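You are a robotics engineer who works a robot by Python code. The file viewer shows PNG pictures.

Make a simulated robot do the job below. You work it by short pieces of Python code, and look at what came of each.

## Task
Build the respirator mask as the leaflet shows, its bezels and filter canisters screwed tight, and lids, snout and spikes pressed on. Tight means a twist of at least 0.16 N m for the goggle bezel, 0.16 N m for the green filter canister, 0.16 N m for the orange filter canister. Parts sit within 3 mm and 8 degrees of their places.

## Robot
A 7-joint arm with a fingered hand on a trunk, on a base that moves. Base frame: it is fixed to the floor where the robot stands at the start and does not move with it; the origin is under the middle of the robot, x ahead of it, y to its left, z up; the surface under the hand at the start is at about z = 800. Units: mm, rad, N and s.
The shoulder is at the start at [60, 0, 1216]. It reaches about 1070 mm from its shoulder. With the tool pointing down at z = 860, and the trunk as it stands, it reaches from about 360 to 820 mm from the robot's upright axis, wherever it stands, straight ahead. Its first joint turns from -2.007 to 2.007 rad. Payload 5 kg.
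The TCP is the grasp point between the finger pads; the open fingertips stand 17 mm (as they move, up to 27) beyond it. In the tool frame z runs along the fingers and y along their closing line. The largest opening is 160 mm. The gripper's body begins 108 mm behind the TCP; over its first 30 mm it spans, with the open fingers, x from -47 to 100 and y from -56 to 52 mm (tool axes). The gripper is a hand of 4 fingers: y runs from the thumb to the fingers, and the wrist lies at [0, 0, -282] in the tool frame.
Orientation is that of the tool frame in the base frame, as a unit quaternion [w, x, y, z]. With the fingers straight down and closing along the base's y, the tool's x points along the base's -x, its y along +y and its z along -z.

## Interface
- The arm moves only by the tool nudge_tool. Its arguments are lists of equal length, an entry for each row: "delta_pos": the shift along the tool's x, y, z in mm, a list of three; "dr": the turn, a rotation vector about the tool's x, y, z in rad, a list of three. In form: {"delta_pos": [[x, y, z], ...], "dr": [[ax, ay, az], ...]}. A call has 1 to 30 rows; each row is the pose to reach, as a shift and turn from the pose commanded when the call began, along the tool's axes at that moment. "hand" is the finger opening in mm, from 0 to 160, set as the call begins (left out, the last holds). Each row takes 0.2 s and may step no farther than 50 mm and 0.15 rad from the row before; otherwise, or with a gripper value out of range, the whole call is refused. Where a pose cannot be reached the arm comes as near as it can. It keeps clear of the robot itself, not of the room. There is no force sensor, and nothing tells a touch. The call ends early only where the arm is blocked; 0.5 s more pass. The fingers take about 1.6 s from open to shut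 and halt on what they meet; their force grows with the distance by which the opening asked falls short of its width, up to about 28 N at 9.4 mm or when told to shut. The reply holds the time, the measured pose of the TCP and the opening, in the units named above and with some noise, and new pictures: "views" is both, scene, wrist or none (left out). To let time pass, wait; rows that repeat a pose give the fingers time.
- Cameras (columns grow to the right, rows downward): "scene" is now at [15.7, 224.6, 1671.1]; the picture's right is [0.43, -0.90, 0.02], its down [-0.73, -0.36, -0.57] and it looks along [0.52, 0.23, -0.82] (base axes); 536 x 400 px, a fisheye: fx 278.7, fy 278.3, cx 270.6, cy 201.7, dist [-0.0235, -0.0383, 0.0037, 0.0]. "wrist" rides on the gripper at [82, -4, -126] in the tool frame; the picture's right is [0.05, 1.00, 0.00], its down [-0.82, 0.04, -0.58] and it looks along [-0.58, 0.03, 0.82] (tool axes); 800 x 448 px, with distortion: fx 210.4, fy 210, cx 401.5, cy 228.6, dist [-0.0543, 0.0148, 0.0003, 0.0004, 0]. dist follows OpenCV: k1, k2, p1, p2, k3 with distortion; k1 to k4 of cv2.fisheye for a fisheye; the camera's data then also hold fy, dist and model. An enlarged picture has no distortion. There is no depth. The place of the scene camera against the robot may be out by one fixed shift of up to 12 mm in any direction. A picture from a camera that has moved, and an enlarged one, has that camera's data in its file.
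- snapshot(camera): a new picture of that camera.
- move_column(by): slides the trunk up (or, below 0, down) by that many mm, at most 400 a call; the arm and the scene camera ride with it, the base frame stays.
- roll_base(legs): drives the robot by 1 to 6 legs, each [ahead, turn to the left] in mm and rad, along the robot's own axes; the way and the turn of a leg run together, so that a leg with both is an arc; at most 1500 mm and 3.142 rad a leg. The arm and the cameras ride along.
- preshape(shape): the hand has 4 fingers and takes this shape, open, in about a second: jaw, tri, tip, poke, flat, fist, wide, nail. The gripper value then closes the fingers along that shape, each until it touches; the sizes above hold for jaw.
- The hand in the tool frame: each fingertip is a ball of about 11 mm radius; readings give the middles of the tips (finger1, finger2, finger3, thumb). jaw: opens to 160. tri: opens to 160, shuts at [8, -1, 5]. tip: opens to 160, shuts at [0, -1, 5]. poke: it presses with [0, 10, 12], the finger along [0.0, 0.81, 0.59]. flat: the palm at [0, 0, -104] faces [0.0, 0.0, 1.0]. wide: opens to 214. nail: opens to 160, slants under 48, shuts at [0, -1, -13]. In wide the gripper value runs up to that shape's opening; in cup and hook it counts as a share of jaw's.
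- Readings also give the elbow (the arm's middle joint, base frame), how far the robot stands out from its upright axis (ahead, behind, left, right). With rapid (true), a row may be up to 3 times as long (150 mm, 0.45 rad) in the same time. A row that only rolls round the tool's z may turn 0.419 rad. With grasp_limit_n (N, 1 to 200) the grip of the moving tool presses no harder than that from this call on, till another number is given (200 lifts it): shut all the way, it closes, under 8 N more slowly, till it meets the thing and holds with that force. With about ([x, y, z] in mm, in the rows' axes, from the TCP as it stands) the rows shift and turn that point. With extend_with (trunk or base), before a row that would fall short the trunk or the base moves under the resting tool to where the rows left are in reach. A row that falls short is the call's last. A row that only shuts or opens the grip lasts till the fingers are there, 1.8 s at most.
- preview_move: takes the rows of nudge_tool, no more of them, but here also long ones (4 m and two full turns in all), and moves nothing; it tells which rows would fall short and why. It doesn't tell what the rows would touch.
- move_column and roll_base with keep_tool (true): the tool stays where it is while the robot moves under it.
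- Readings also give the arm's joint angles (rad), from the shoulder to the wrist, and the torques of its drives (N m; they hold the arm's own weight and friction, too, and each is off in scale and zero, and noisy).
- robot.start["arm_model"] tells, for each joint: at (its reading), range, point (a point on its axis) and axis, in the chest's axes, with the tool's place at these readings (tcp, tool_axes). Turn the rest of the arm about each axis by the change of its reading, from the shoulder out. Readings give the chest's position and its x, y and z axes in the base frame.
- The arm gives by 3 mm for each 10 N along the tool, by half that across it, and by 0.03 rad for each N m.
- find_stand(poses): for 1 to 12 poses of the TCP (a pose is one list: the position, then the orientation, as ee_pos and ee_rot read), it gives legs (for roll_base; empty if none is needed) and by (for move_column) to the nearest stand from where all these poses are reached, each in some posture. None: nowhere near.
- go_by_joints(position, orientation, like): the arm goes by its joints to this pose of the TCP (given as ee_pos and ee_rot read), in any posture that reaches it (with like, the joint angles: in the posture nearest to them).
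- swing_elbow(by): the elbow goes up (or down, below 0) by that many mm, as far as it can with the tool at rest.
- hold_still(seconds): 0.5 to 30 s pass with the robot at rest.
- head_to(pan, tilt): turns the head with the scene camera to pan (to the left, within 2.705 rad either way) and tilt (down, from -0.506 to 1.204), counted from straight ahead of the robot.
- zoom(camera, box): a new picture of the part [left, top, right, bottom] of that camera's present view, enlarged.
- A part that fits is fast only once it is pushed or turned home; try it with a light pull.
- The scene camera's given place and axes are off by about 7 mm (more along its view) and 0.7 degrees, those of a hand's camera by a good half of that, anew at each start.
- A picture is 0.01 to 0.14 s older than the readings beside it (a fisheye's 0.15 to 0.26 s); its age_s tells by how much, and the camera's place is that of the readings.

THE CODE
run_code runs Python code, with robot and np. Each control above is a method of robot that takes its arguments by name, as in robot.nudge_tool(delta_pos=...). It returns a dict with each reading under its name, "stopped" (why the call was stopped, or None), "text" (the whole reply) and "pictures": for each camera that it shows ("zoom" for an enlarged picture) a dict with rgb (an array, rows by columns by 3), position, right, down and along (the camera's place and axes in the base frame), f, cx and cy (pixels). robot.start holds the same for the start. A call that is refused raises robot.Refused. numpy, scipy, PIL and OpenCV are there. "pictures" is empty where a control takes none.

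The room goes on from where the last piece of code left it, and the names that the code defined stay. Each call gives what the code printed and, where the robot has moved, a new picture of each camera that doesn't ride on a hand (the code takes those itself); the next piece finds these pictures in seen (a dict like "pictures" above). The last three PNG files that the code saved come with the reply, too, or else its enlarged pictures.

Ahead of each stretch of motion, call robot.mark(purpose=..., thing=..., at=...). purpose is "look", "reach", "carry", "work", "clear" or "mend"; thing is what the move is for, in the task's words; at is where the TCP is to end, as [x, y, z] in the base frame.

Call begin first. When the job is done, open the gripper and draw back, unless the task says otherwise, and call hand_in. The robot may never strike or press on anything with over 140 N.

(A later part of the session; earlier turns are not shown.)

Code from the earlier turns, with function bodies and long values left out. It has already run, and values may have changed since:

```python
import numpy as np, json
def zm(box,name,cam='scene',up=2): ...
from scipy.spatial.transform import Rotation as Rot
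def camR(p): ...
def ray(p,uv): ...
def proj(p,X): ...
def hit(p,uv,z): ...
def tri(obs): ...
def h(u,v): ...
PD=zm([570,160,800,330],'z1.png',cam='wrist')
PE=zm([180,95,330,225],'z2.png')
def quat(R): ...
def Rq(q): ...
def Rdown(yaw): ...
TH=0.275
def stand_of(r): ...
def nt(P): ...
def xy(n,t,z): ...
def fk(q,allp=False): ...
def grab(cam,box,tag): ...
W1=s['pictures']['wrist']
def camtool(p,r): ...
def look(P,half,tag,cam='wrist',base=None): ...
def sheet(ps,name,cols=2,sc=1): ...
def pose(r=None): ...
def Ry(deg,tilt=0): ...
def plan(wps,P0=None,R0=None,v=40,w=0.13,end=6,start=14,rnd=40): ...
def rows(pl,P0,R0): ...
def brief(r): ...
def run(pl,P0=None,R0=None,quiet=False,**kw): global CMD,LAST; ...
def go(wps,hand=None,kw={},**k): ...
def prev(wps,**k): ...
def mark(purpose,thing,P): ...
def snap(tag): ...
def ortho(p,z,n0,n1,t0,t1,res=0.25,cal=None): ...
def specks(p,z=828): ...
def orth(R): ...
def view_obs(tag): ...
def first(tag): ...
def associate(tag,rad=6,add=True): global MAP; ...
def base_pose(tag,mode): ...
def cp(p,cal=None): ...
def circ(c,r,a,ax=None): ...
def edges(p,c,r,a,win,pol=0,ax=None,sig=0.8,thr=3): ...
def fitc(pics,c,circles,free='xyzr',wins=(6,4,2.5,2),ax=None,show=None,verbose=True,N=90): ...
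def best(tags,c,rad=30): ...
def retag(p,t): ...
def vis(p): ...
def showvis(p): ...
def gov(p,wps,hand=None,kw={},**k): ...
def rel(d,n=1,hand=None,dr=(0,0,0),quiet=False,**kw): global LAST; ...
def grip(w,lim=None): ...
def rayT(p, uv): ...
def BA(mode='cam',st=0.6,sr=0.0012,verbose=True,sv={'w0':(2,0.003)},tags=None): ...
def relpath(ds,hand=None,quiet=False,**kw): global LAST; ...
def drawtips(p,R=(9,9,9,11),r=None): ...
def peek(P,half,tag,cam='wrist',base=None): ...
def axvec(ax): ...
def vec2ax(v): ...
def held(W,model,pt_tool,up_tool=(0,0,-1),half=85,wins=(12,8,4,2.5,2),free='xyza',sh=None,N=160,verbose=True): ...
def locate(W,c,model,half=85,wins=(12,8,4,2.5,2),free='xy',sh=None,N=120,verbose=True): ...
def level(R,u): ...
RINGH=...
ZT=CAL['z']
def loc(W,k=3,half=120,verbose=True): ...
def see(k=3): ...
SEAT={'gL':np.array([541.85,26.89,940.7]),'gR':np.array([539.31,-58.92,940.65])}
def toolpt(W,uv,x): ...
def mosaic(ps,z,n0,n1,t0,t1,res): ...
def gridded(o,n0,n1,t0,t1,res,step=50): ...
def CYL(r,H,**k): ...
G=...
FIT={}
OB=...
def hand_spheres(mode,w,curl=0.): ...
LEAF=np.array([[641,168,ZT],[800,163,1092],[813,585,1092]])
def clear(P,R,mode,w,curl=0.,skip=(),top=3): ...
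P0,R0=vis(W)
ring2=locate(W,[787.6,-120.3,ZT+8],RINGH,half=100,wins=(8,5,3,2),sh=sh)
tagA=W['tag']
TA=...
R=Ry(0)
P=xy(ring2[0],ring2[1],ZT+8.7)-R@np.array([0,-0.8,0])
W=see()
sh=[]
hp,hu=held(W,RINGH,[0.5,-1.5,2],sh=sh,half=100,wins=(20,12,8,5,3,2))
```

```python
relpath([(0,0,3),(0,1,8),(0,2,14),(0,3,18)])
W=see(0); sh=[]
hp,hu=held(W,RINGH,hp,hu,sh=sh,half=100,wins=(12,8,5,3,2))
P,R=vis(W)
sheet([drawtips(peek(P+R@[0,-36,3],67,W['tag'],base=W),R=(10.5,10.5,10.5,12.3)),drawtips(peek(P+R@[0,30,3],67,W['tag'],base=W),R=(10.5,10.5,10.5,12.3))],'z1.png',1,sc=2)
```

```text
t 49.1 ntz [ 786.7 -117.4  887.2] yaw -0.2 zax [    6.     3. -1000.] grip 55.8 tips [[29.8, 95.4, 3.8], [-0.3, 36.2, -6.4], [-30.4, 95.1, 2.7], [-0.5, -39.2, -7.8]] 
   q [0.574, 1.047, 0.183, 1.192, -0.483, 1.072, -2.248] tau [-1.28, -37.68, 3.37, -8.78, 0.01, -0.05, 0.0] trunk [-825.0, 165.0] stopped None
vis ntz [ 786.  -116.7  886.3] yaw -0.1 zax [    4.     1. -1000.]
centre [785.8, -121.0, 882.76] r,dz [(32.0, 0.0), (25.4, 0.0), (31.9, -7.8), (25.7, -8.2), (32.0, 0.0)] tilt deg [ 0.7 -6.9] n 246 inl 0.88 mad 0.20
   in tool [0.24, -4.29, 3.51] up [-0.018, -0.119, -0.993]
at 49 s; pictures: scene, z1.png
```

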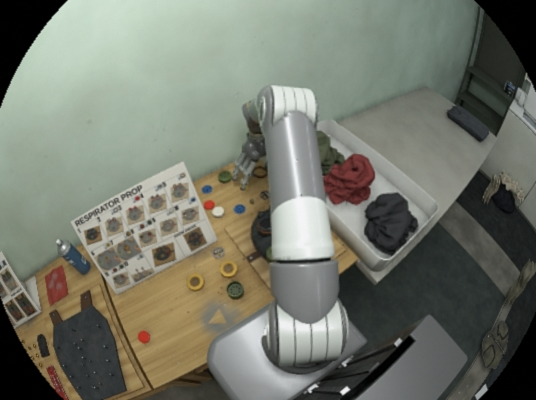

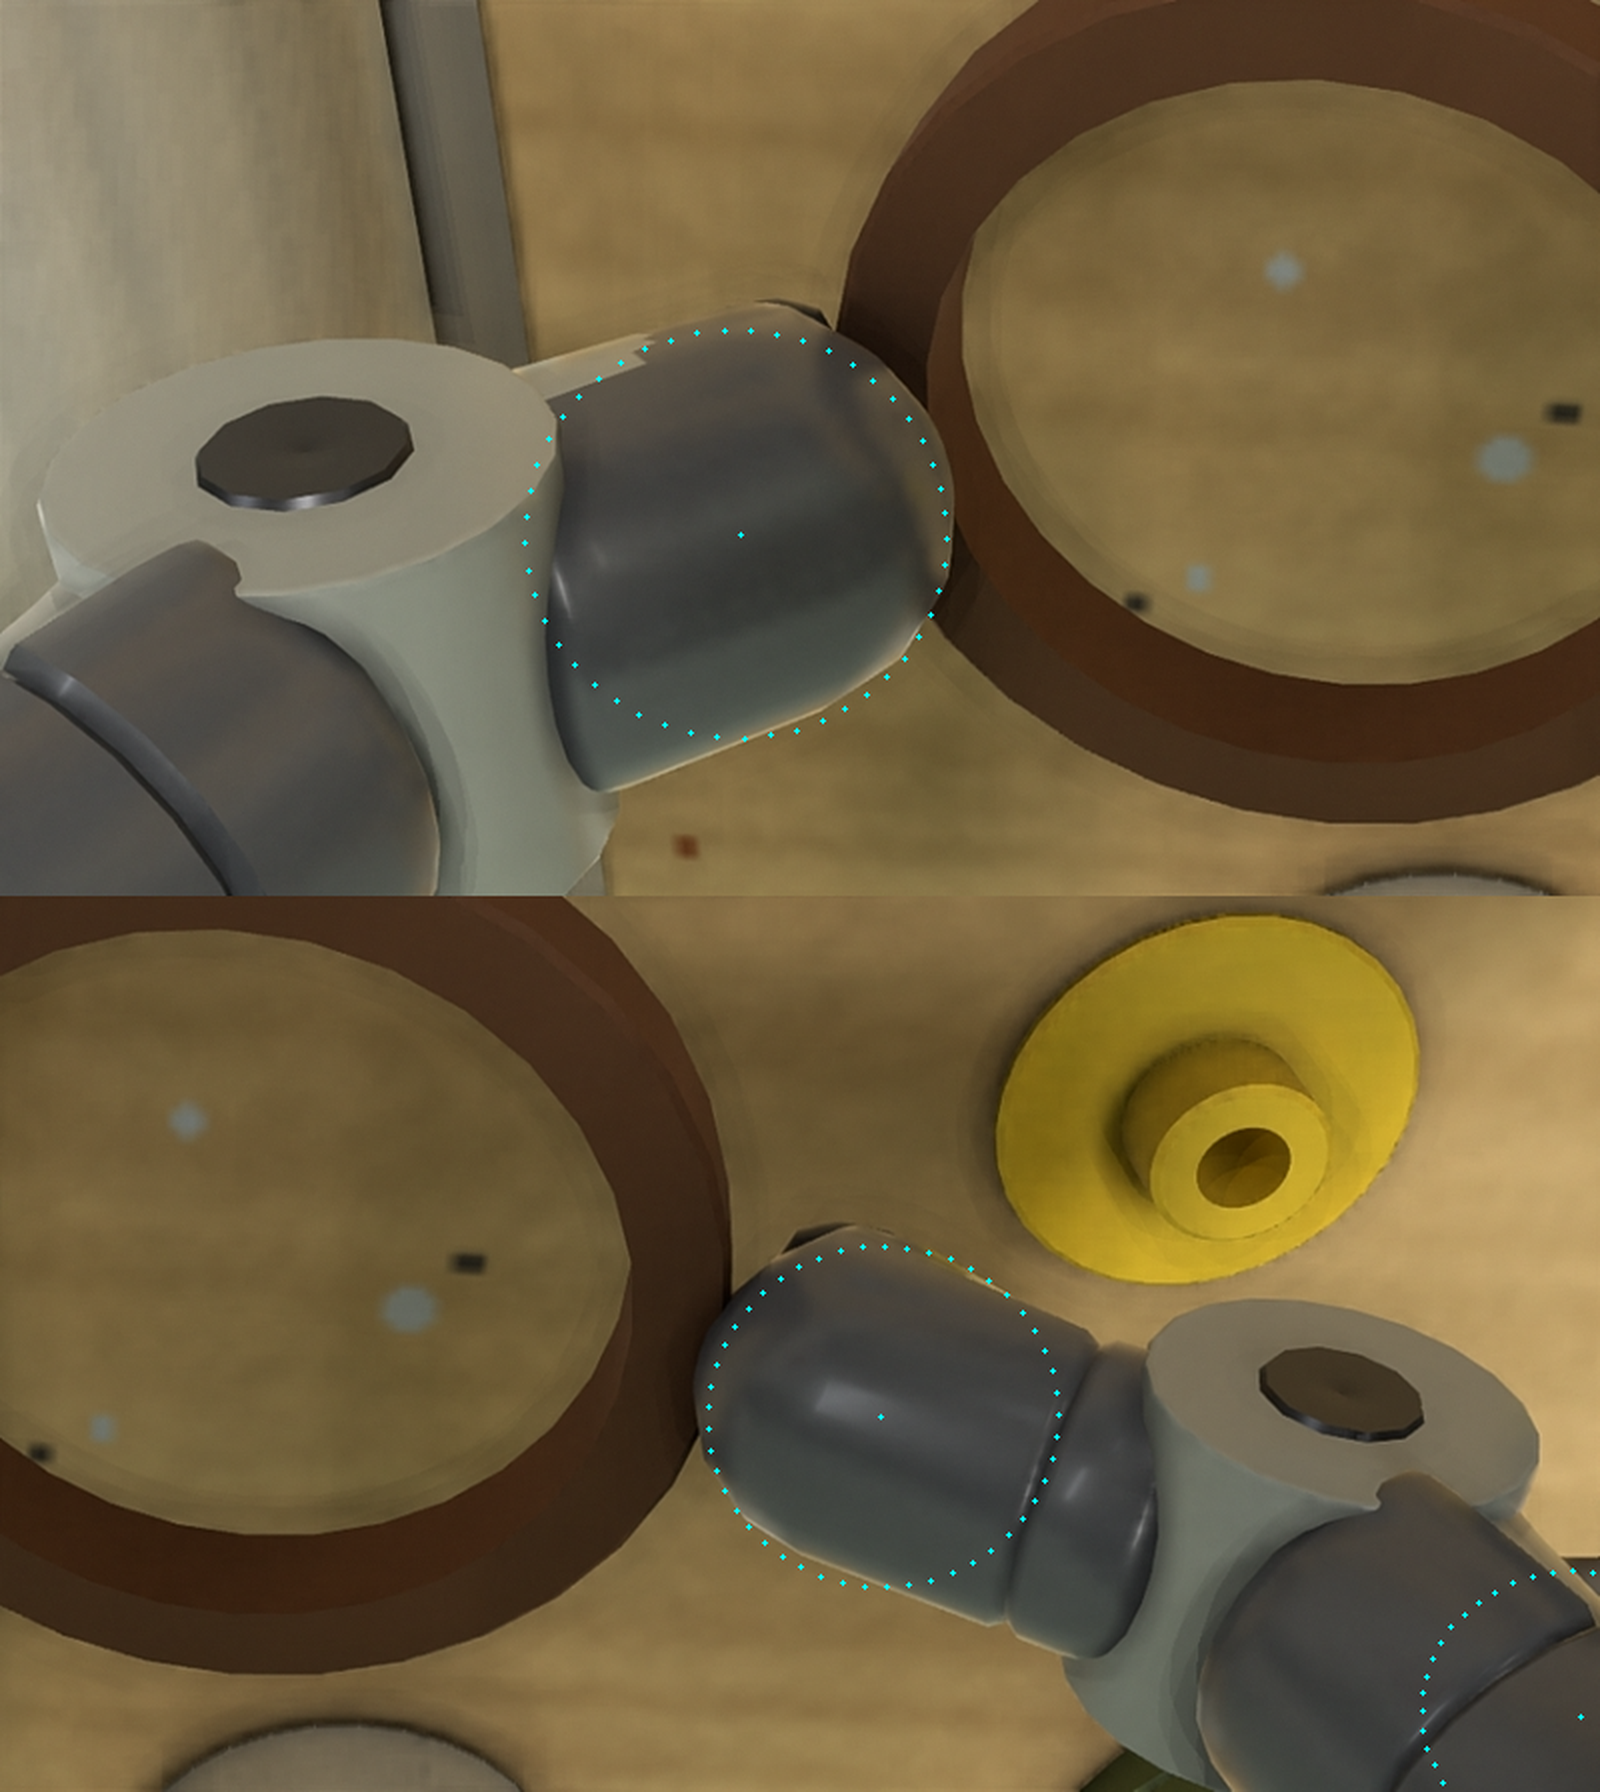

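```python
OB.pop('ring2')
for y in range(-90,61,15):
    R=level(Ry(y),hu); P=xy(*(SEAT['gR']+[0,0,-3]))-R@hp
    print(y,clear(P,R,'nail',55,1,skip=('gR','gRb')))
```

```text
-90 [('thumbnail/dome', 20.9), ('spare/pR', 23.6), ('thumb/dome', 25.3)]
-75 [('spare/pLp', 15.7), ('spare/pL', 16.4), ('fingernail/dome', 23.0)]
-60 [('spare/pLp', 4.6), ('spare/pL', 12.0), ('sparenail/pL', 16.5)]
-45 [('spare/gLb', 2.4), ('spare/gL', 5.6), ('spare/dome', 15.5)]
-30 [('spare/gLb', -13.3), ('spare/gL', -13.1), ('sparenail/gLb', 1.0)]
-15 [('spare/gL', -18.0), ('spare/gLb', -13.3), ('sparenail/gLb', -7.0)]
0 [('spare/gLb', -12.2), ('spare/gL', -6.9), ('finger/gL', -1.2)]
15 [('spare/gL', -18.2), ('spare/gLb', -12.2), ('sparenail/gLb', -6.8)]
30 [('spare/gLb', -12.2), ('spare/gL', -8.9), ('spare/dome', -0.6)]
45 [('spare/dome', 0.7), ('sparenail/sboss', 1.9), ('spare/sboss', 2.1)]
60 [('sparenail/sboss', -0.2), ('spare/dome', 0.5), ('spare/sboss', 1.7)]
at 49 s; pictures: none, as the robot has not moved
```

```python
R=level(Ry(-72),hu); P=xy(*(SEAT['gR']+[0,0,8+5]))-R@hp
P0,R0=vis(W)
wps=[(P0+xy(-15,10,65),Ry(-10)),(P+xy(55,-5,22),level(Ry(-65),hu)),(P,R)]
for Pp,Rr in plan(wps,P0,R0,v=30,start=7,end=3)[::3]: print(nt(Pp),clear(Pp,Rr,'nail',55,1,top=1))
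gov(W,wps,v=30,start=7,end=3)
W=see(); sh=[]
hp,hu=held(W,RINGH,hp,hu,sh=sh,half=100,wins=(10,7,5,3,2))
sheet([peek(pose()[0]+[0,0,-10],110,W['tag'],base=W),W],'z1.png',1,sc=2)
```

```text
[ 784.6 -115.7  892.6] [('thumb/tray', 30.5)]
[ 767.5 -106.7  942.9] [('spare/sp1', 74.8)]
[708.  -90.6 961.3] [('spare/sp1', 83.0)]
[643.3 -74.  971.6] [('thumb/gR', 60.0)]
[574.5 -60.5 968.9] [('thumbnail/gR', 23.3)]
[546.4 -57.9 957.7] [('thumbnail/gR', 13.7)]
t 52.9 ntz [545.  -57.4 957.1] yaw -72.0 zax [-110.  -52. -993.] grip 55.8 tips [[29.9, 94.9, 5.7], [-0.4, 36.9, -6.3], [-30.4, 95.1, 2.7], [-0.5, -39.2, -7.8]] 
   q [0.412, 0.492, -0.152, 2.058, -0.251, 0.77, -1.049] tau [-0.93, -24.68, 0.03, -6.47, -0.2, -0.03, -0.09] trunk [-825.0, 165.0] stopped None
loc 16 specks, good 16 shift [-0.1 -0.4  0.3] [ 1.1  0.1 -0.3] sd [0.1, 0.15, 0.17]
vis ntz [546.2 -56.5 956.6] yaw -71.9 zax [-111.  -53. -992.]
centre [542.42, -57.51, 953.97] r,dz [(32.0, 0.0), (25.4, 0.0), (31.9, -7.8), (25.7, -8.2), (32.0, 0.0)] tilt deg [0.9 0.1] n 280 inl 0.90 mad 0.26
   in tool [0.22, -3.54, 3.09] up [-0.019, -0.106, -0.994]
at 53 s; pictures: scene, z1.png
```

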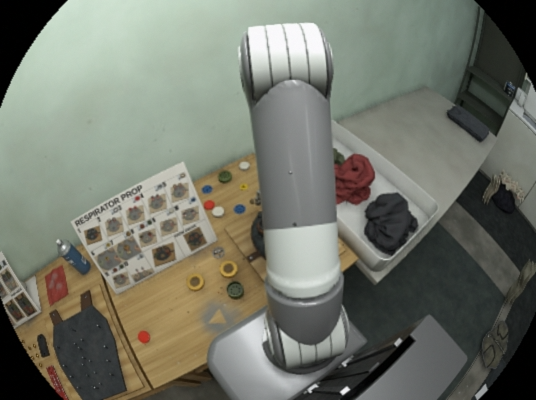

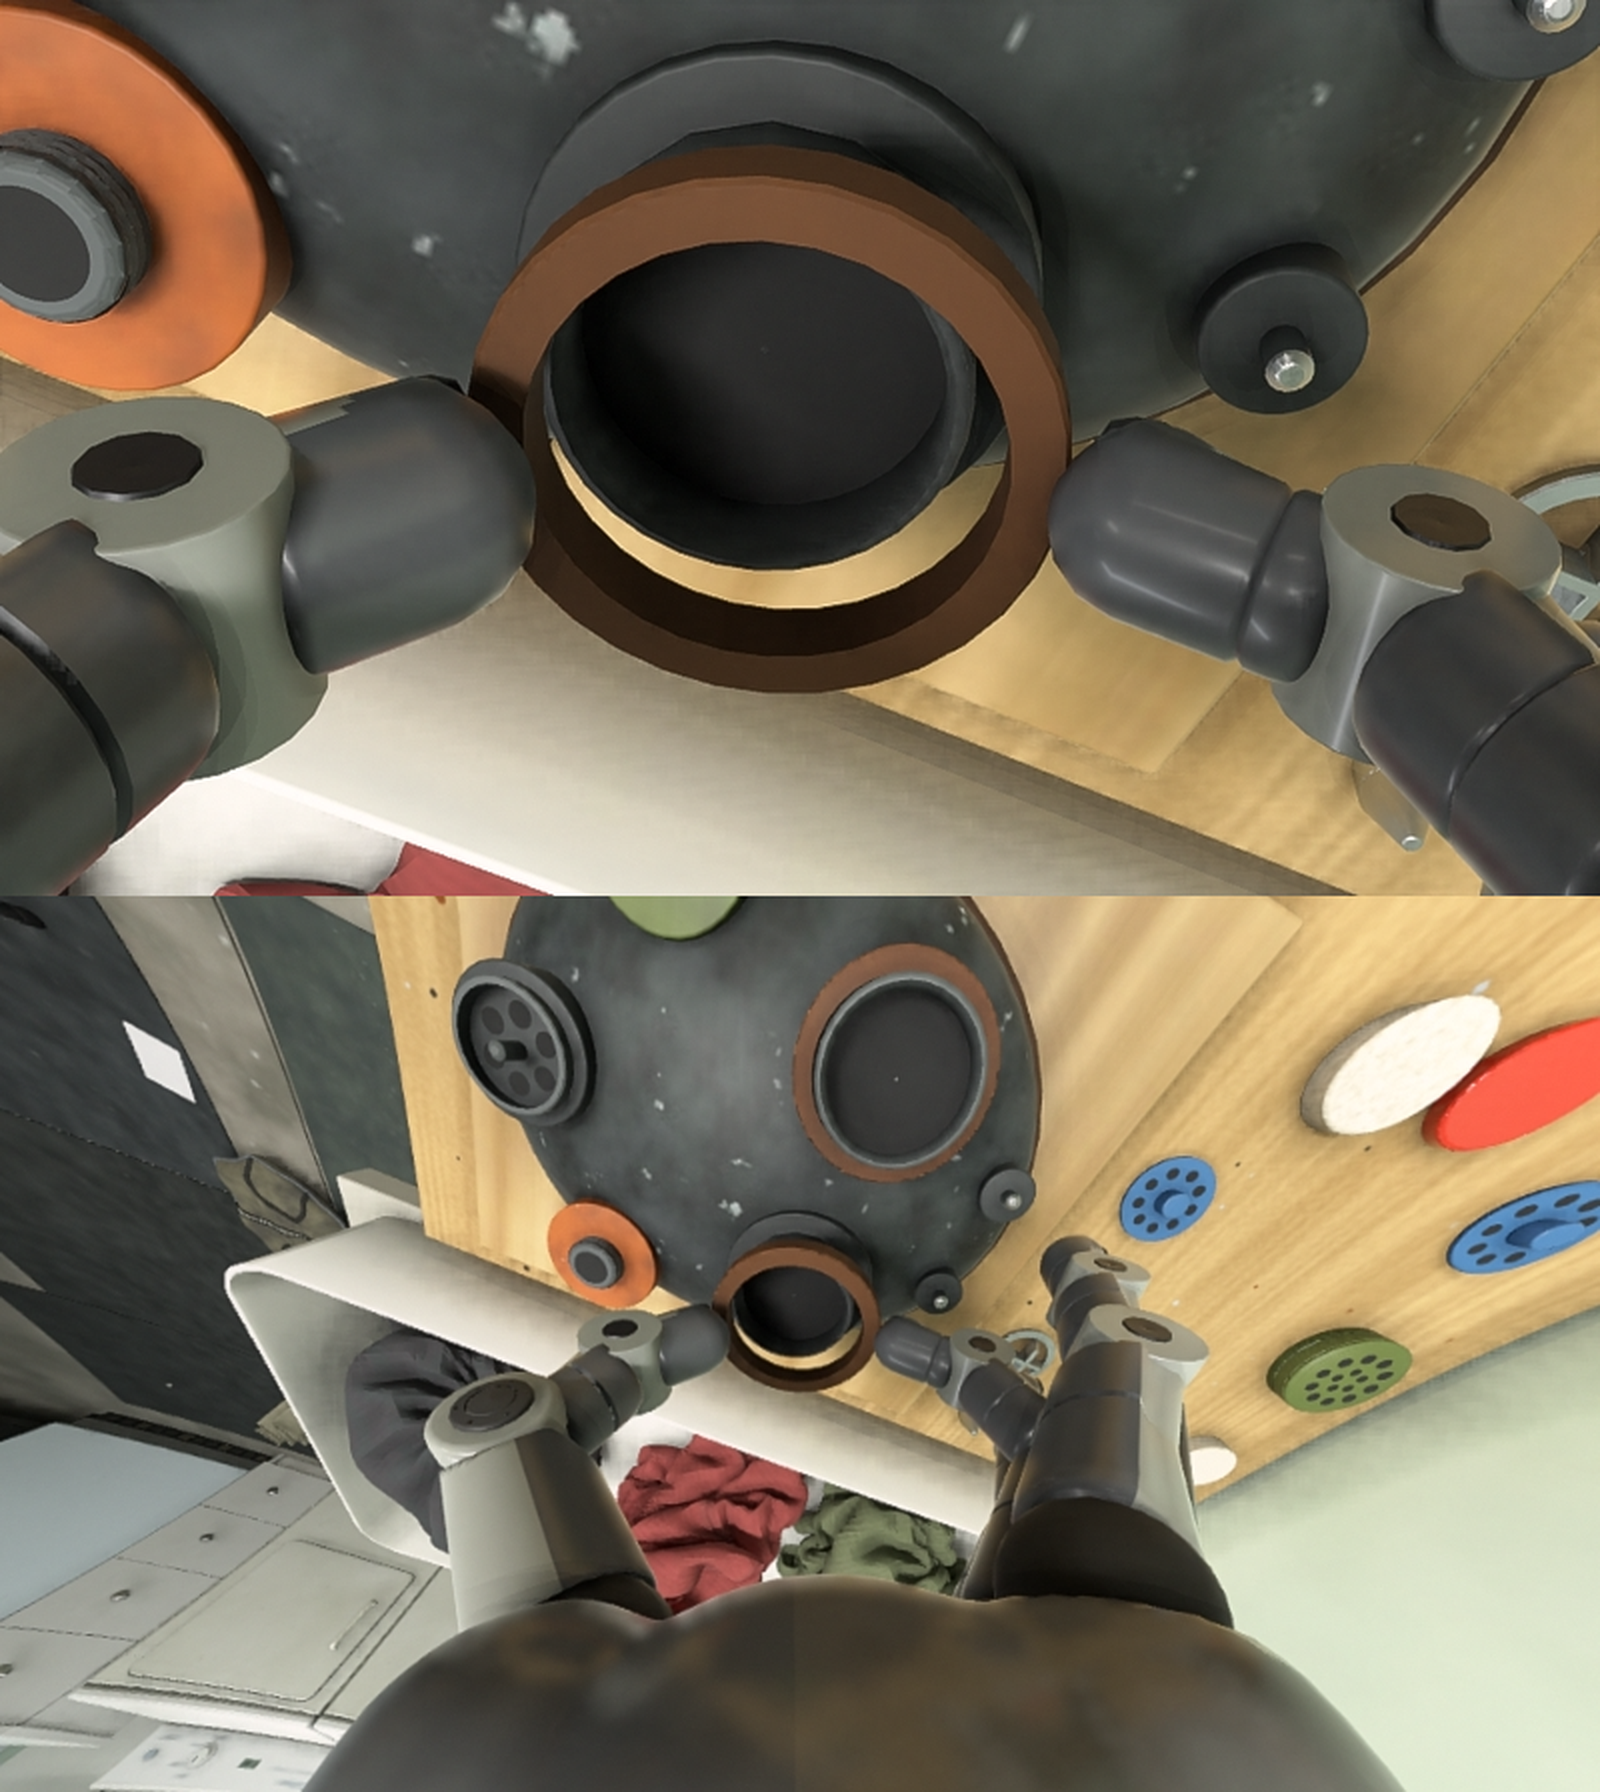

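```python
tagB=W['tag']
TB=[look(xy(*c),half,tagB,base=W) for c,half in [((414,-12,922),100),((448,-88,915),70),((542,27,930),130),((604,-15,905),100),((708,31,842),70),((880,-8,850),80)]]
sh=[]
fitc([cp(TB[2])],[541.85,26.9,927.2],[dict(r=32,dz=0,arc='all')],free='xyz',wins=(10,6,3,2),show=sh)
c=nt(vis(W)[0]+vis(W)[1]@hp); d=SEAT['gR']+[0,0,9.7]-c; print(d)
relpath([d*0.45,d*0.85,d])
W=see()
hp,hu=held(W,RINGH,hp,hu,sh=sh,half=100,wins=(5,3,2))
sheet(TB,'z1.png',2)
```

```text
centre [540.77, 26.95, 927.82] r,dz [(32.0, 0.0)]  n 90 inl 0.80 mad 0.36
[-3.1 -1.4 -3.6]
t 53.8 ntz [542.  -58.3 953.1] yaw -72.0 zax [-110.  -52. -993.] grip 55.8 tips [[29.9, 94.9, 5.7], [-0.4, 36.9, -6.3], [-30.4, 95.1, 2.7], [-0.5, -39.2, -7.8]] 
   q [0.419, 0.496, -0.152, 2.063, -0.25, 0.757, -1.052] tau [-1.05, -24.7, 0.2, -6.96, -0.19, 0.13, -0.1] trunk [-825.0, 165.0] stopped None
loc 14 specks, good 14 shift [ 0.1 -0.2  0.6] [ 0.1 -0.4  0.5] sd [0.1, 0.16, 0.18]
vis ntz [542.5 -58.4 953.4] yaw -71.9 zax [-111.  -52. -992.]
centre [538.77, -59.46, 950.73] r,dz [(32.0, 0.0), (25.4, 0.0), (31.9, -7.8), (25.7, -8.2), (32.0, 0.0)] tilt deg [1.1 0.1] n 278 inl 0.90 mad 0.23
   in tool [0.21, -3.52, 3.11] up [-0.019, -0.104, -0.994]
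at 54 s; pictures: scene, z1.png
```

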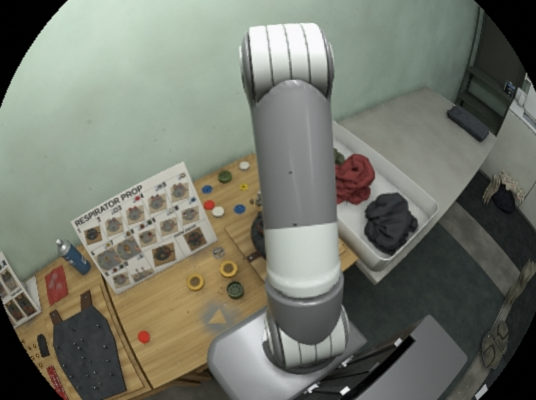

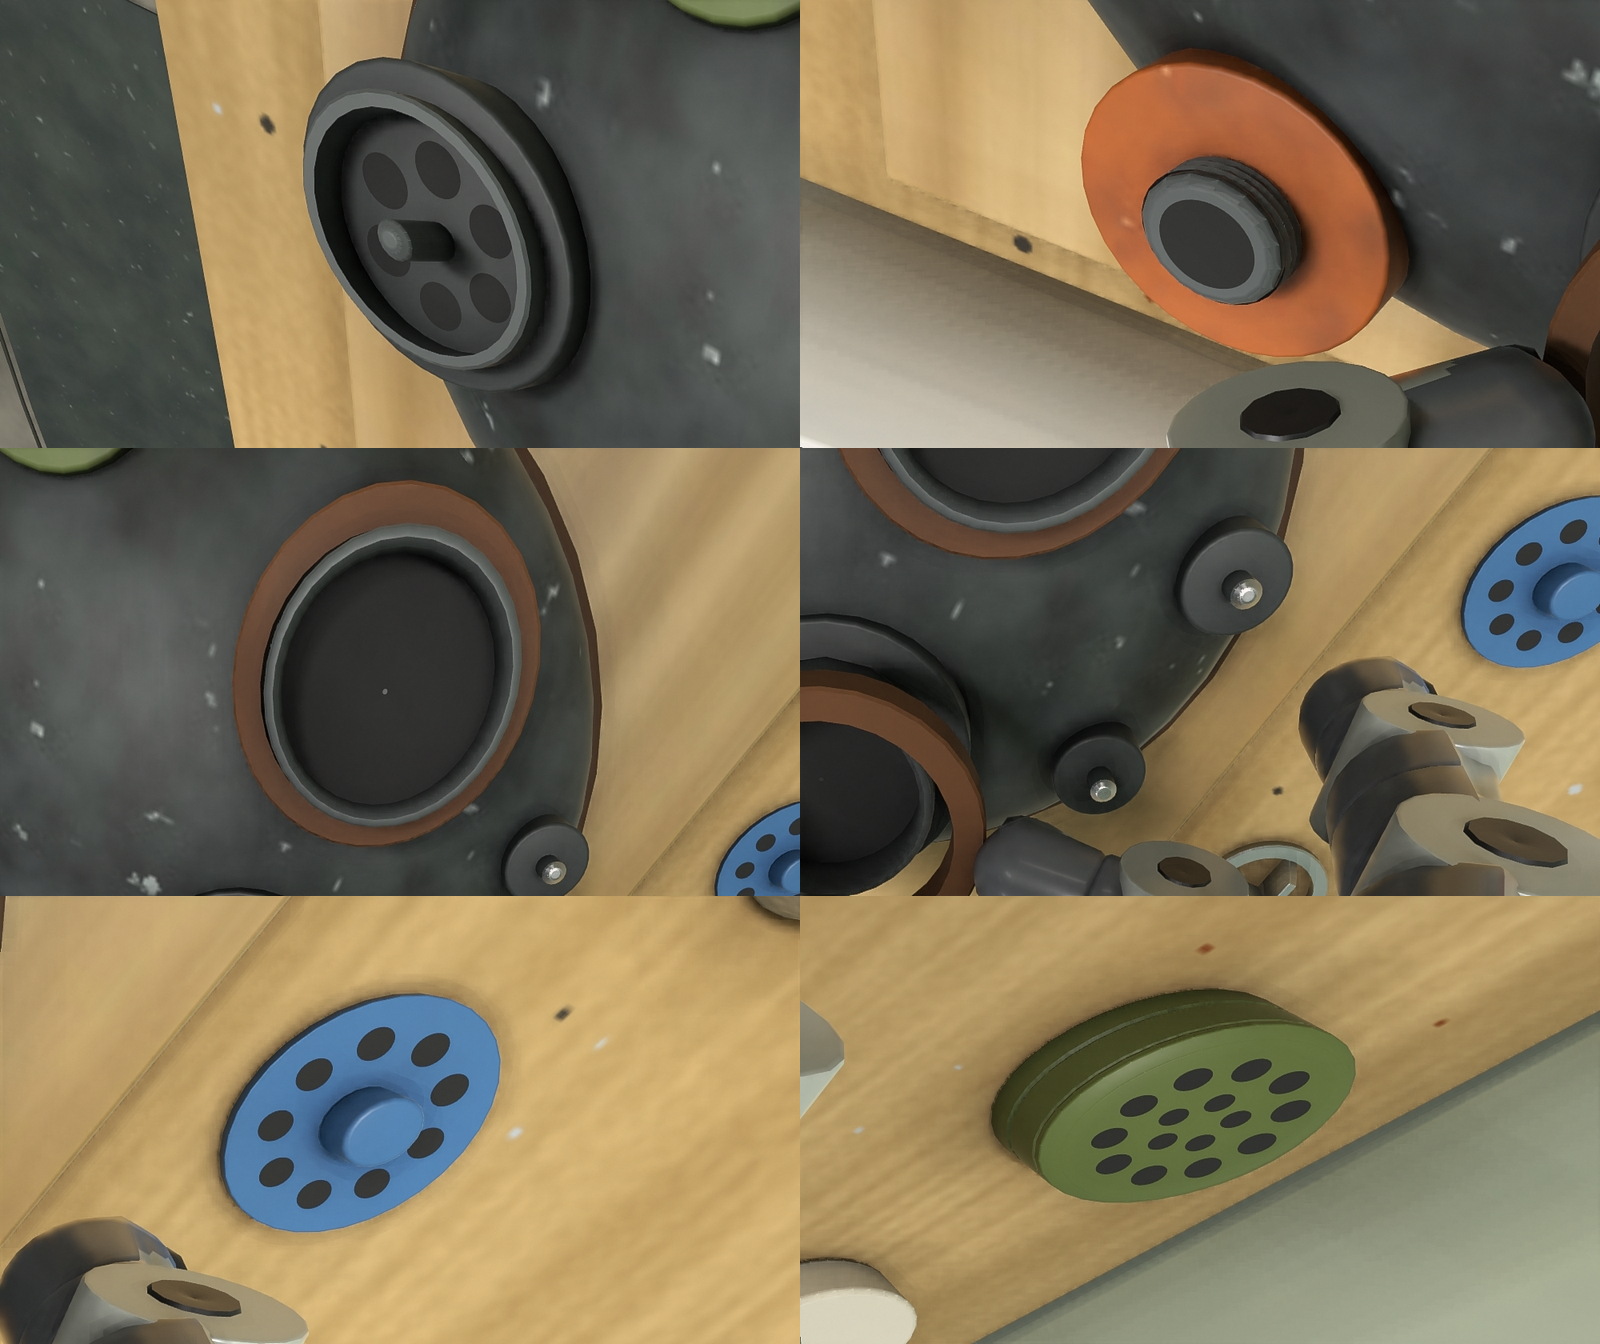

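```python
relpath([(0.6,0.5,-1.2),(0.8,0.6,-3.5),(0.9,0.6,-7),(0.9,0.6,-11),(0.9,0.6,-14.5)])
W=see(); sh=[]
hp,hu=held(W,RINGH,hp,hu,sh=sh,half=100,wins=(8,5,3,2))
TB2=[look(xy(*c),half,W['tag'],base=W) for c,half in [((770,115,845),130)]]
PAD=[dict(r=22.1,dz=0,arc='far',w=85),dict(r=22.2,dz=0,arc='near',w=85,thr=2)]
c=nt(hit(cp(TA[2]),(460,152),ZT+13)); print(c)
white2=fitc([cp(TA[2]),cp(TB2[0])],c,PAD,free='xyz',wins=(20,12,6,3,2),show=sh)[0]
LENS=[dict(r=21.1,dz=0,arc='far',w=85),dict(r=21.1,dz=-7,arc='near',w=60,thr=2)]
red1=fitc([cp(TA[2]),cp(TB2[0])],[794,115.8,ZT+7.1],LENS,free='xy',wins=(12,6,3,2),show=sh)[0]
sheet(sh,'z1.png',3)
```

```text
t 55.1 ntz [541.5 -59.3 939.3] yaw -72.0 zax [-110.  -52. -993.] grip 55.8 tips [[29.9, 94.9, 5.7], [-0.4, 36.9, -6.3], [-30.4, 95.1, 2.7], [-0.5, -39.2, -7.8]] 
   q [0.422, 0.527, -0.148, 2.063, -0.237, 0.723, -1.042] tau [-0.74, -25.85, 0.06, -6.11, -0.17, -0.01, -0.05] trunk [-825.0, 165.0] stopped None
loc 19 specks, good 19 shift [-1.1 -0.3  0.4] [-0.5  0.6 -1.5] sd [0.08, 0.13, 0.19]
vis ntz [543.  -58.6 938.9] yaw -71.9 zax [-112.  -52. -992.]
centre [539.19, -59.67, 936.26] r,dz [(32.0, 0.0), (25.4, 0.0), (31.9, -7.8), (25.7, -8.2), (32.0, 0.0)] tilt deg [ 0.9 -0.2] n 221 inl 0.78 mad 0.33
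   in tool [0.23, -3.58, 3.06] up [-0.023, -0.108, -0.994]
[738.5 104.5 851.6]
centre [740.48, 104.92, 851.42] r,dz [(22.1, 0.0), (22.2, 0.0)]  n 139 inl 0.66 mad 0.58
centre [793.88, 115.7, 845.68] r,dz [(21.1, 0.0), (21.1, -7.0)]  n 84 inl 0.61 mad 0.51
at 55 s; pictures: scene, z1.png
```

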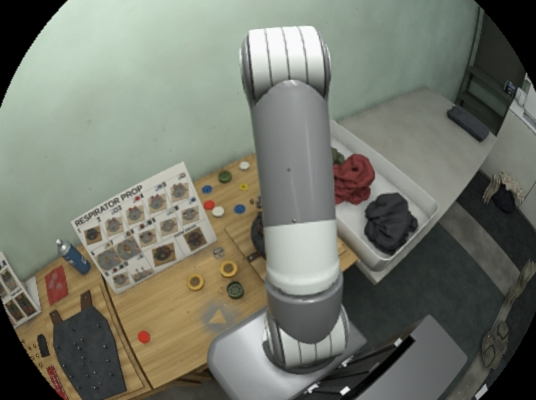

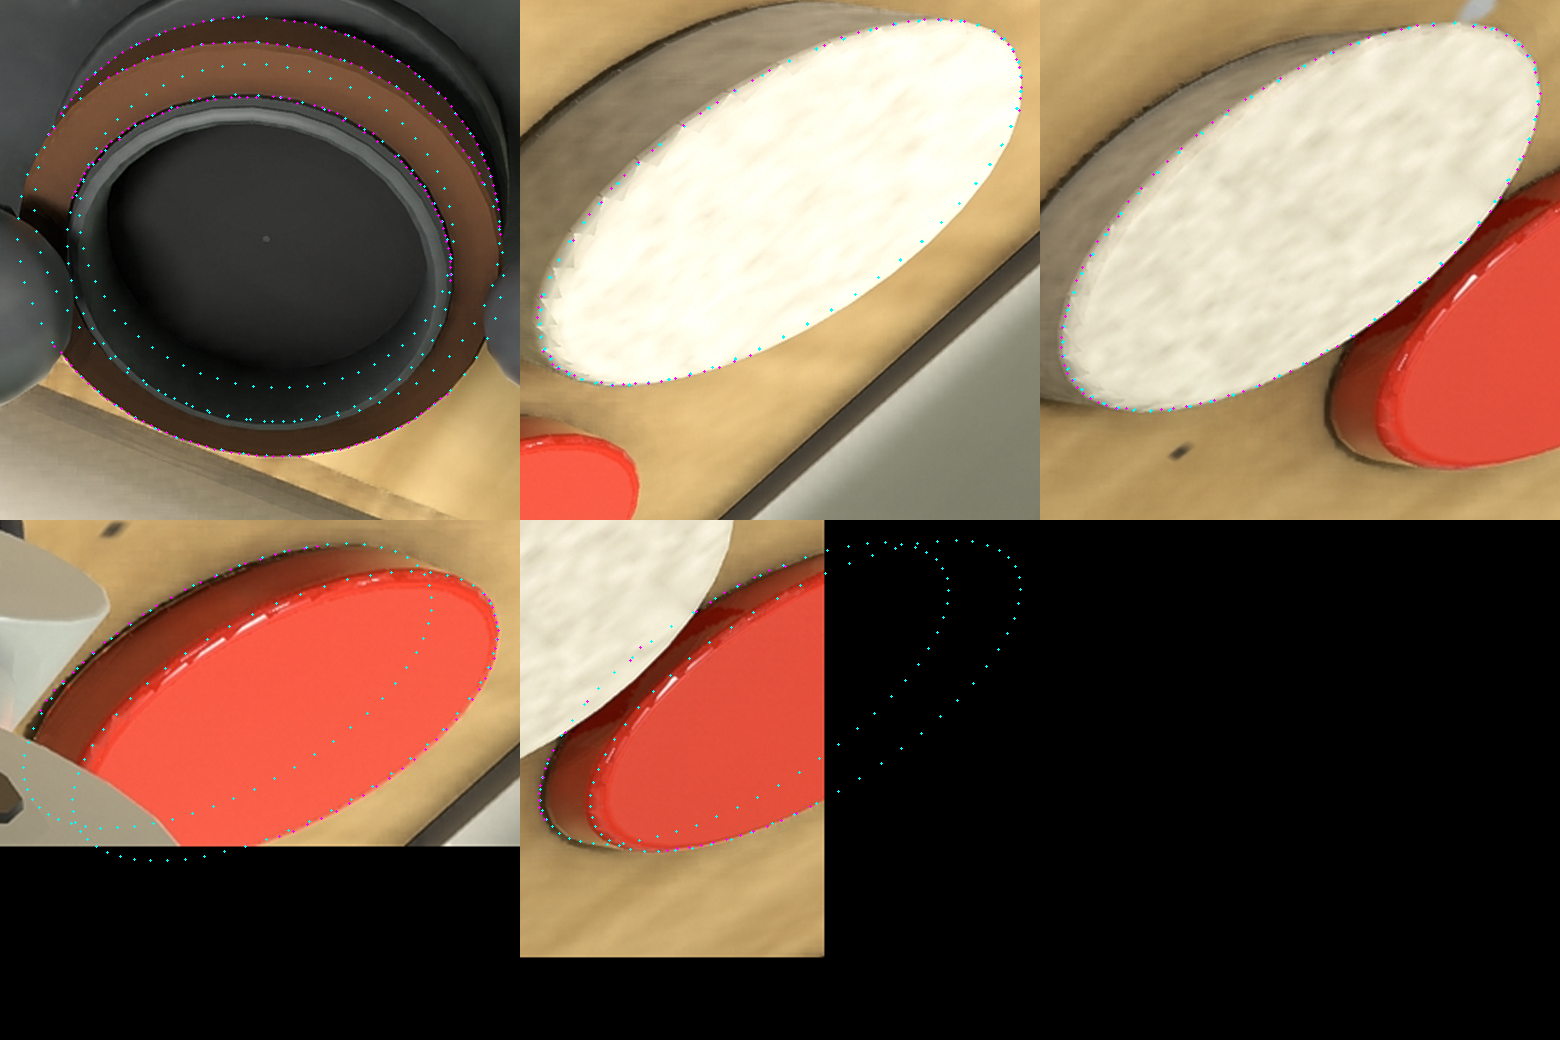

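```python
PEc,PDc=cp(retag(PE,'s0')),cp(retag(PD,'w0'))
TRc=tri([(PEc,h(961,330)),(PDc,h(1145,838))]); BRc=tri([(PEc,h(862,893)),(PDc,h(632,100)),(cp(W1),h(976,295))]); TLc=tri([(PEc,h(116,213)),(cp(W1),h(1558,618))])
print(nt(TRc[0]),TRc[1],nt(BRc[0]),BRc[1],nt(TLc[0]),TLc[1])
print('foot corner',nt(hit(PDc,h(459,427),ZT+3)),'wedge',nt(hit(PDc,[h(637,394),h(722,248)],ZT+3)),'table far edge',nt(hit(cp(W1),[h(671,502),h(980,512)],ZT)))
LEAF=np.array([nt(BRc[0]),nt(TRc[0]),nt(TLc[0])]); 
OB['white2'][:2]=white2[:2]; OB['gRb'][3]=927.4
_hs=hand_spheres
def hand_spheres(mode,w,curl=0.): return [(a,b,41 if a=='wrist' else c) for a,b,c in _hs(mode,w,curl)]
res=[]
for y in range(-210,61,15):
    for tl in (-10,-5,0,5,10):
        R=Ry(y,tl); P=xy(red1[0],red1[1],ZT+0.5)-R@np.array([0,-1,2.5])
        a=clear(P,R,'nail',48,0,skip=('red1','table'),top=2); t_=clear(P,R,'nail',48,0,skip=tuple(OB)+('foot','board','dome','wall','leaflet','tray'),top=1)
        res.append((min(a[0][1],t_[0][1]+5),y,tl,a,t_))
for r_ in sorted(res,key=lambda x:-x[0])[:14]: print(r_)
print([r_ for r_ in res if r_[2]==0 and r_[1] in (0,-15,15,30,-180,-165)])
```

```text
[ 788.9  161.2 1102.5] [np.float64(0.08723397062292883), np.float64(0.08723397062278429)] [638.7 168.4 844.5] [np.float64(0.8559125048217197), np.float64(1.4753327772859284), np.float64(1.2527728820946238)] [ 807.3  579.6 1102.3] [np.float64(0.6373730714735294), np.float64(0.6373730714740838)]
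foot corner [828.6 158.7 841.6] wedge [[824.8 244.6 841.6]
 [733.3 246.2 841.6]] table far edge [[ 938.1 -192.7  838.6]
 [ 948.4  258.4  838.6]]
(3.1, -195, 5, [('thumb/foot', 3.1), ('spare/valve', 8.0)], [('spare/table', 4.8)])
(3.0, -195, 10, [('thumb/foot', 3.0), ('spare/valve', 5.9)], [('spare/table', 2.0)])
(2.7, -195, 0, [('wrist/leaflet', 2.7), ('thumb/foot', 3.0)], [('spare/table', 7.5)])
(2.6, -180, -5, [('thumb/foot', 2.6), ('wrist/leaflet', 3.4)], [('spare/table', 4.8)])
(2.6, -180, 0, [('thumb/foot', 2.6), ('wrist/leaflet', 2.7)], [('spare/table', 7.5)])
(2.6, -180, 5, [('thumb/foot', 2.6), ('wrist/leaflet', 10.2)], [('spare/table', 4.8)])
(2.4, -180, 10, [('thumb/foot', 2.4), ('spare/glid', 12.2)], [('spare/table', 2.0)])
(2.3, -15, -5, [('spare/snout', 2.3), ('finger/foot', 5.2)], [('spare/table', 4.8)])
(2.0, 60, 5, [('finger/white2', 2.0), ('spare/foot', 5.8)], [('spare/table', 4.8)])
(1.8, 0, -5, [('spare/foot', 1.8), ('finger/foot', 4.7)], [('spare/table', 4.8)])
(1.8, 15, -5, [('spare/foot', 1.8), ('wrist/leaflet', 3.0)], [('spare/table', 4.8)])
(1.8, 15, 5, [('spare/foot', 1.8), ('finger/foot', 5.2)], [('spare/table', 4.8)])
(1.8, 30, 5, [('spare/foot', 1.8), ('finger/foot', 7.3)], [('spare/table', 4.8)])
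(1.8, 45, 5, [('spare/foot', 1.8), ('sparenail/foot', 9.9)], [('spare/table', 4.8)])
[(2.6, -180, 0, [('thumb/foot', 2.6), ('wrist/leaflet', 2.7)], [('spare/table', 7.5)]), (-10.5, -165, 0, [('spare/glid', -10.5), ('sparenail/glid', -2.4)], [('spare/table', 7.5)]), (0.8, -15, 0, [('wrist/leaflet', 0.8), ('spare/snout', 3.6)], [('spare/table', 7.5)]), (0.8, 0, 0, [('wrist/leaflet', 0.8), ('spare/foot', 4.5)], [('spare/table', 7.5)]), (0.8, 15, 0, [('wrist/leaflet', 0.8), ('spare/foot', 4.5)], [('spare/table', 7.5)]), (0.8, 30, 0, [('wrist/leaflet', 0.8), ('spare/foot', 4.5)], [('spare/table', 7.5)])]
at 55 s; pictures: none, as the robot has not moved
```

```python
def hit_t(p,uv,t):
    d=nt(ray(p,uv)).reshape(-1,3); o=nt(p['position']); return o+d*((t-o[1])/d[:,1])[:,None]
print(hit_t(PDc,[h(637,394),h(875,470)],244.6))
def Ry(deg,tilt=0,roll=0):
    """tilt: wrist leans to the camera side; roll: finger side raised"""
    return Rdown(TH+np.radians(deg))@Rot.from_euler('y',-np.radians(tilt)).as_matrix()@Rot.from_euler('x',-np.radians(roll)).as_matrix()
print(nt(Ry(0,10,0)@[0,0,-100]),nt(Ry(0,0,10)@[0,100,0]))
def clear(P,R,mode,w,curl=0.,skip=(),top=3,extra=()):
    out={}
    for nm,c,r in hand_spheres(mode,w,curl)+list(extra):
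        X=nt(P+R@c); D={}
        for k,(n,t,rr,zt) in OB.items():
            if k in skip: continue
            a=np.hypot(X[0]-n,X[1]-t)-rr; b=X[2]-zt; D[k]=(np.hypot(max(a,0),max(b,0)) if max(a,b)>0 else max(a,b))-r
        a=np.hypot(max(X[0]-(662+0.03*X[1]),0),max(X[1]-132,-166-X[1],0)); D['board']=np.hypot(a,max(X[2]-852,0))-r
        e=np.array([(X[0]-504)/125,(X[1]+15)/108,(X[2]-852)/68]); e[2]=max(e[2],0); k_=np.linalg.norm(e); D['dome']=(k_-1)*k_/np.linalg.norm(e/[125,108,68])-r
        D['wall']=WALL+0.025*X[1]-X[0]-r
        D['tray']=np.hypot(max(X[1]+(200+0.04*(X[0]-560)),0),max(X[2]-885,0))-r
        u=LEAF[1]-LEAF[0];v=LEAF[2]-LEAF[1]; s=np.clip((X-LEAF[0])@u/(u@u),0,1); tt=np.clip((X-LEAF[0])@v/(v@v),0,1); D['leaflet']=np.linalg.norm(X-LEAF[0]-s*u-tt*v)-r-3
        nn=X[0]-0.04*(X[1]-160)
        D['foot']=np.linalg.norm([max(nn-829,641-nn,0),max(160-X[1],0),max(X[2]-ZT-3,0)])-r
        b=(nn-822+WS*(X[2]-841))/np.hypot(1,WS); f_=(639+(X[2]-844)*0.582-nn)/1.157
        D['wedge']=np.hypot(max(244-X[1],X[1]-510,0),max(b,f_,0))-r
        if nm.startswith(('spare','side','palm','cam')): D['table']=X[2]-ZT-r
        for k,d in D.items():
            if k not in skip: kk=(nm,k); out[kk]=min(out.get(kk,1e9),d)
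    return [(a+'/'+b,round(float(d),1)) for (a,b),d in sorted(out.items(),key=lambda x:x[1])[:top]]
X=hit_t(PDc,[h(637,394),h(875,470)],244.6); WS=-(X[1,0]-X[0,0])/(X[1,2]-X[0,2]); WALL=945; print(WS)
def checkpath(wps,P0,R0,mode,w,curl=0,skip=(),extra=(),**k):
    pl=plan(wps,P0,R0,**k); o=[(i,nt(P).round().tolist(),clear(P,R,mode,w,curl,skip,top=1,extra=extra)[0]) for i,(P,R) in enumerate(pl)]
    print(len(pl),'rows; least:',sorted(o,key=lambda x:x[2][1])[:3])
P0,R0=vis(W); R=Ry(-183,4,-1.5); Pg=xy(red1[0],red1[1],ZT)-R@np.array([0,-1,2.5])
print(clear(Pg,R,'nail',48,0,skip=('red1',),top=5))
wps=[(P0+[0,0,45],None),(xy(700,0,965),Ry(-140)),(xy(790,45,905),R),(Pg+[0,0,22],R)]
checkpath(wps,P0,R0,'nail',56,skip=('gR','gRb')); prev(wps)
```

```text
[[824.8 244.6 841.6]
 [791.9 244.6 939.3]]
[-17.4  -0.   98.5] [-0.  98.5 17.4]
0.3366730748917778
[('spare/table', 1.6), ('thumb/foot', 2.9), ('sparenail/table', 9.3), ('thumbnail/foot', 12.7), ('wrist/leaflet', 14.9)]
22 rows; least: [(21, [794.0, 115.0, 863.0], ('thumbnail/foot', 13.5)), (20, [794.0, 110.0, 866.0], ('thumbnail/red1', 15.7)), (19, [793.0, 101.0, 871.0], ('thumbnail/red1', 16.5))]
every row is in reach
fingertips at the last pose, as now bent (base frame): [[784.0, 238.0, 854.0], [743.0, 288.0, 868.0], [726.0, 225.0, 859.0], [727.0, 363.0, 872.0]]
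at 55 s; pictures: scene
```

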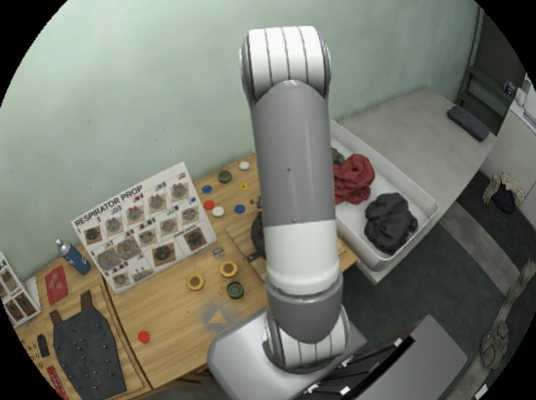

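```python
mark('clear','second goggle ring',xy(543,-58,980))
grip(60,200)
R=Ry(-183,4.5,0); Pg=xy(red1[0],red1[1],ZT)-R@np.array([0,-1,2.5])
mark('reach','red lens',Pg)
P0,R0=vis(W)
pl=plan([(P0+[0,0,45],None),(xy(700,0,965),Ry(-140)),(xy(790,45,905),R),(Pg+[0,0,22],R)],P0,R0,v=45,start=10,end=6,w=0.145)
run(pl,P0,R0,hand=48.)
W=see(); sh=[]
red1=locate(W,red1,LENS,half=80,wins=(8,5,3,2),sh=sh)
sheet([drawtips(peek(pose()[0]+[0,0,-10],110,W['tag'],base=W),R=(10.5,10.5,10.5,12.3)),W],'z1.png',1,sc=2)
```

```text
t 56.2 ntz [541.3 -59.2 939.7] yaw -72.0 zax [-110.  -52. -993.] grip 59.6 tips [[29.4, 114.7, -7.0], [-0.4, 40.1, -3.3], [-30.1, 112.7, -6.6], [-0.6, -41.6, -4.7]] 
   q [0.422, 0.525, -0.148, 2.063, -0.237, 0.723, -1.042] tau [-1.12, -25.38, 0.22, -6.34, -0.17, 0.01, -0.07] trunk [-825.0, 165.0] stopped None
t 61.5 ntz [792.9 111.4 863.3] yaw 176.8 zax [ -78.    5. -997.] grip 48.9 tips [[29.4, 125.6, -15.5], [-0.5, 33.8, -11.9], [-30.1, 124.9, -15.1], [0.4, -36.9, -14.1]] 
   q [-0.178, 1.037, -0.482, 1.405, 0.237, 1.061, 0.859] tau [-0.92, -34.66, -4.62, -6.98, -0.25, 0.01, -0.08] trunk [-825.0, 165.0] stopped None
loc 13 specks, good 13 shift [-1.5  0.1  0.2] [-1.   0.4  0.2] sd [0.08, 0.05, 0.08]
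vis ntz [794.  110.5 863. ] yaw 176.8 zax [ -76.    5. -997.]
centre [793.8, 115.71, 845.68] r,dz [(21.1, 0.0), (21.1, -7.0)]  n 92 inl 0.71 mad 0.50
at 62 s; pictures: scene, z1.png
```

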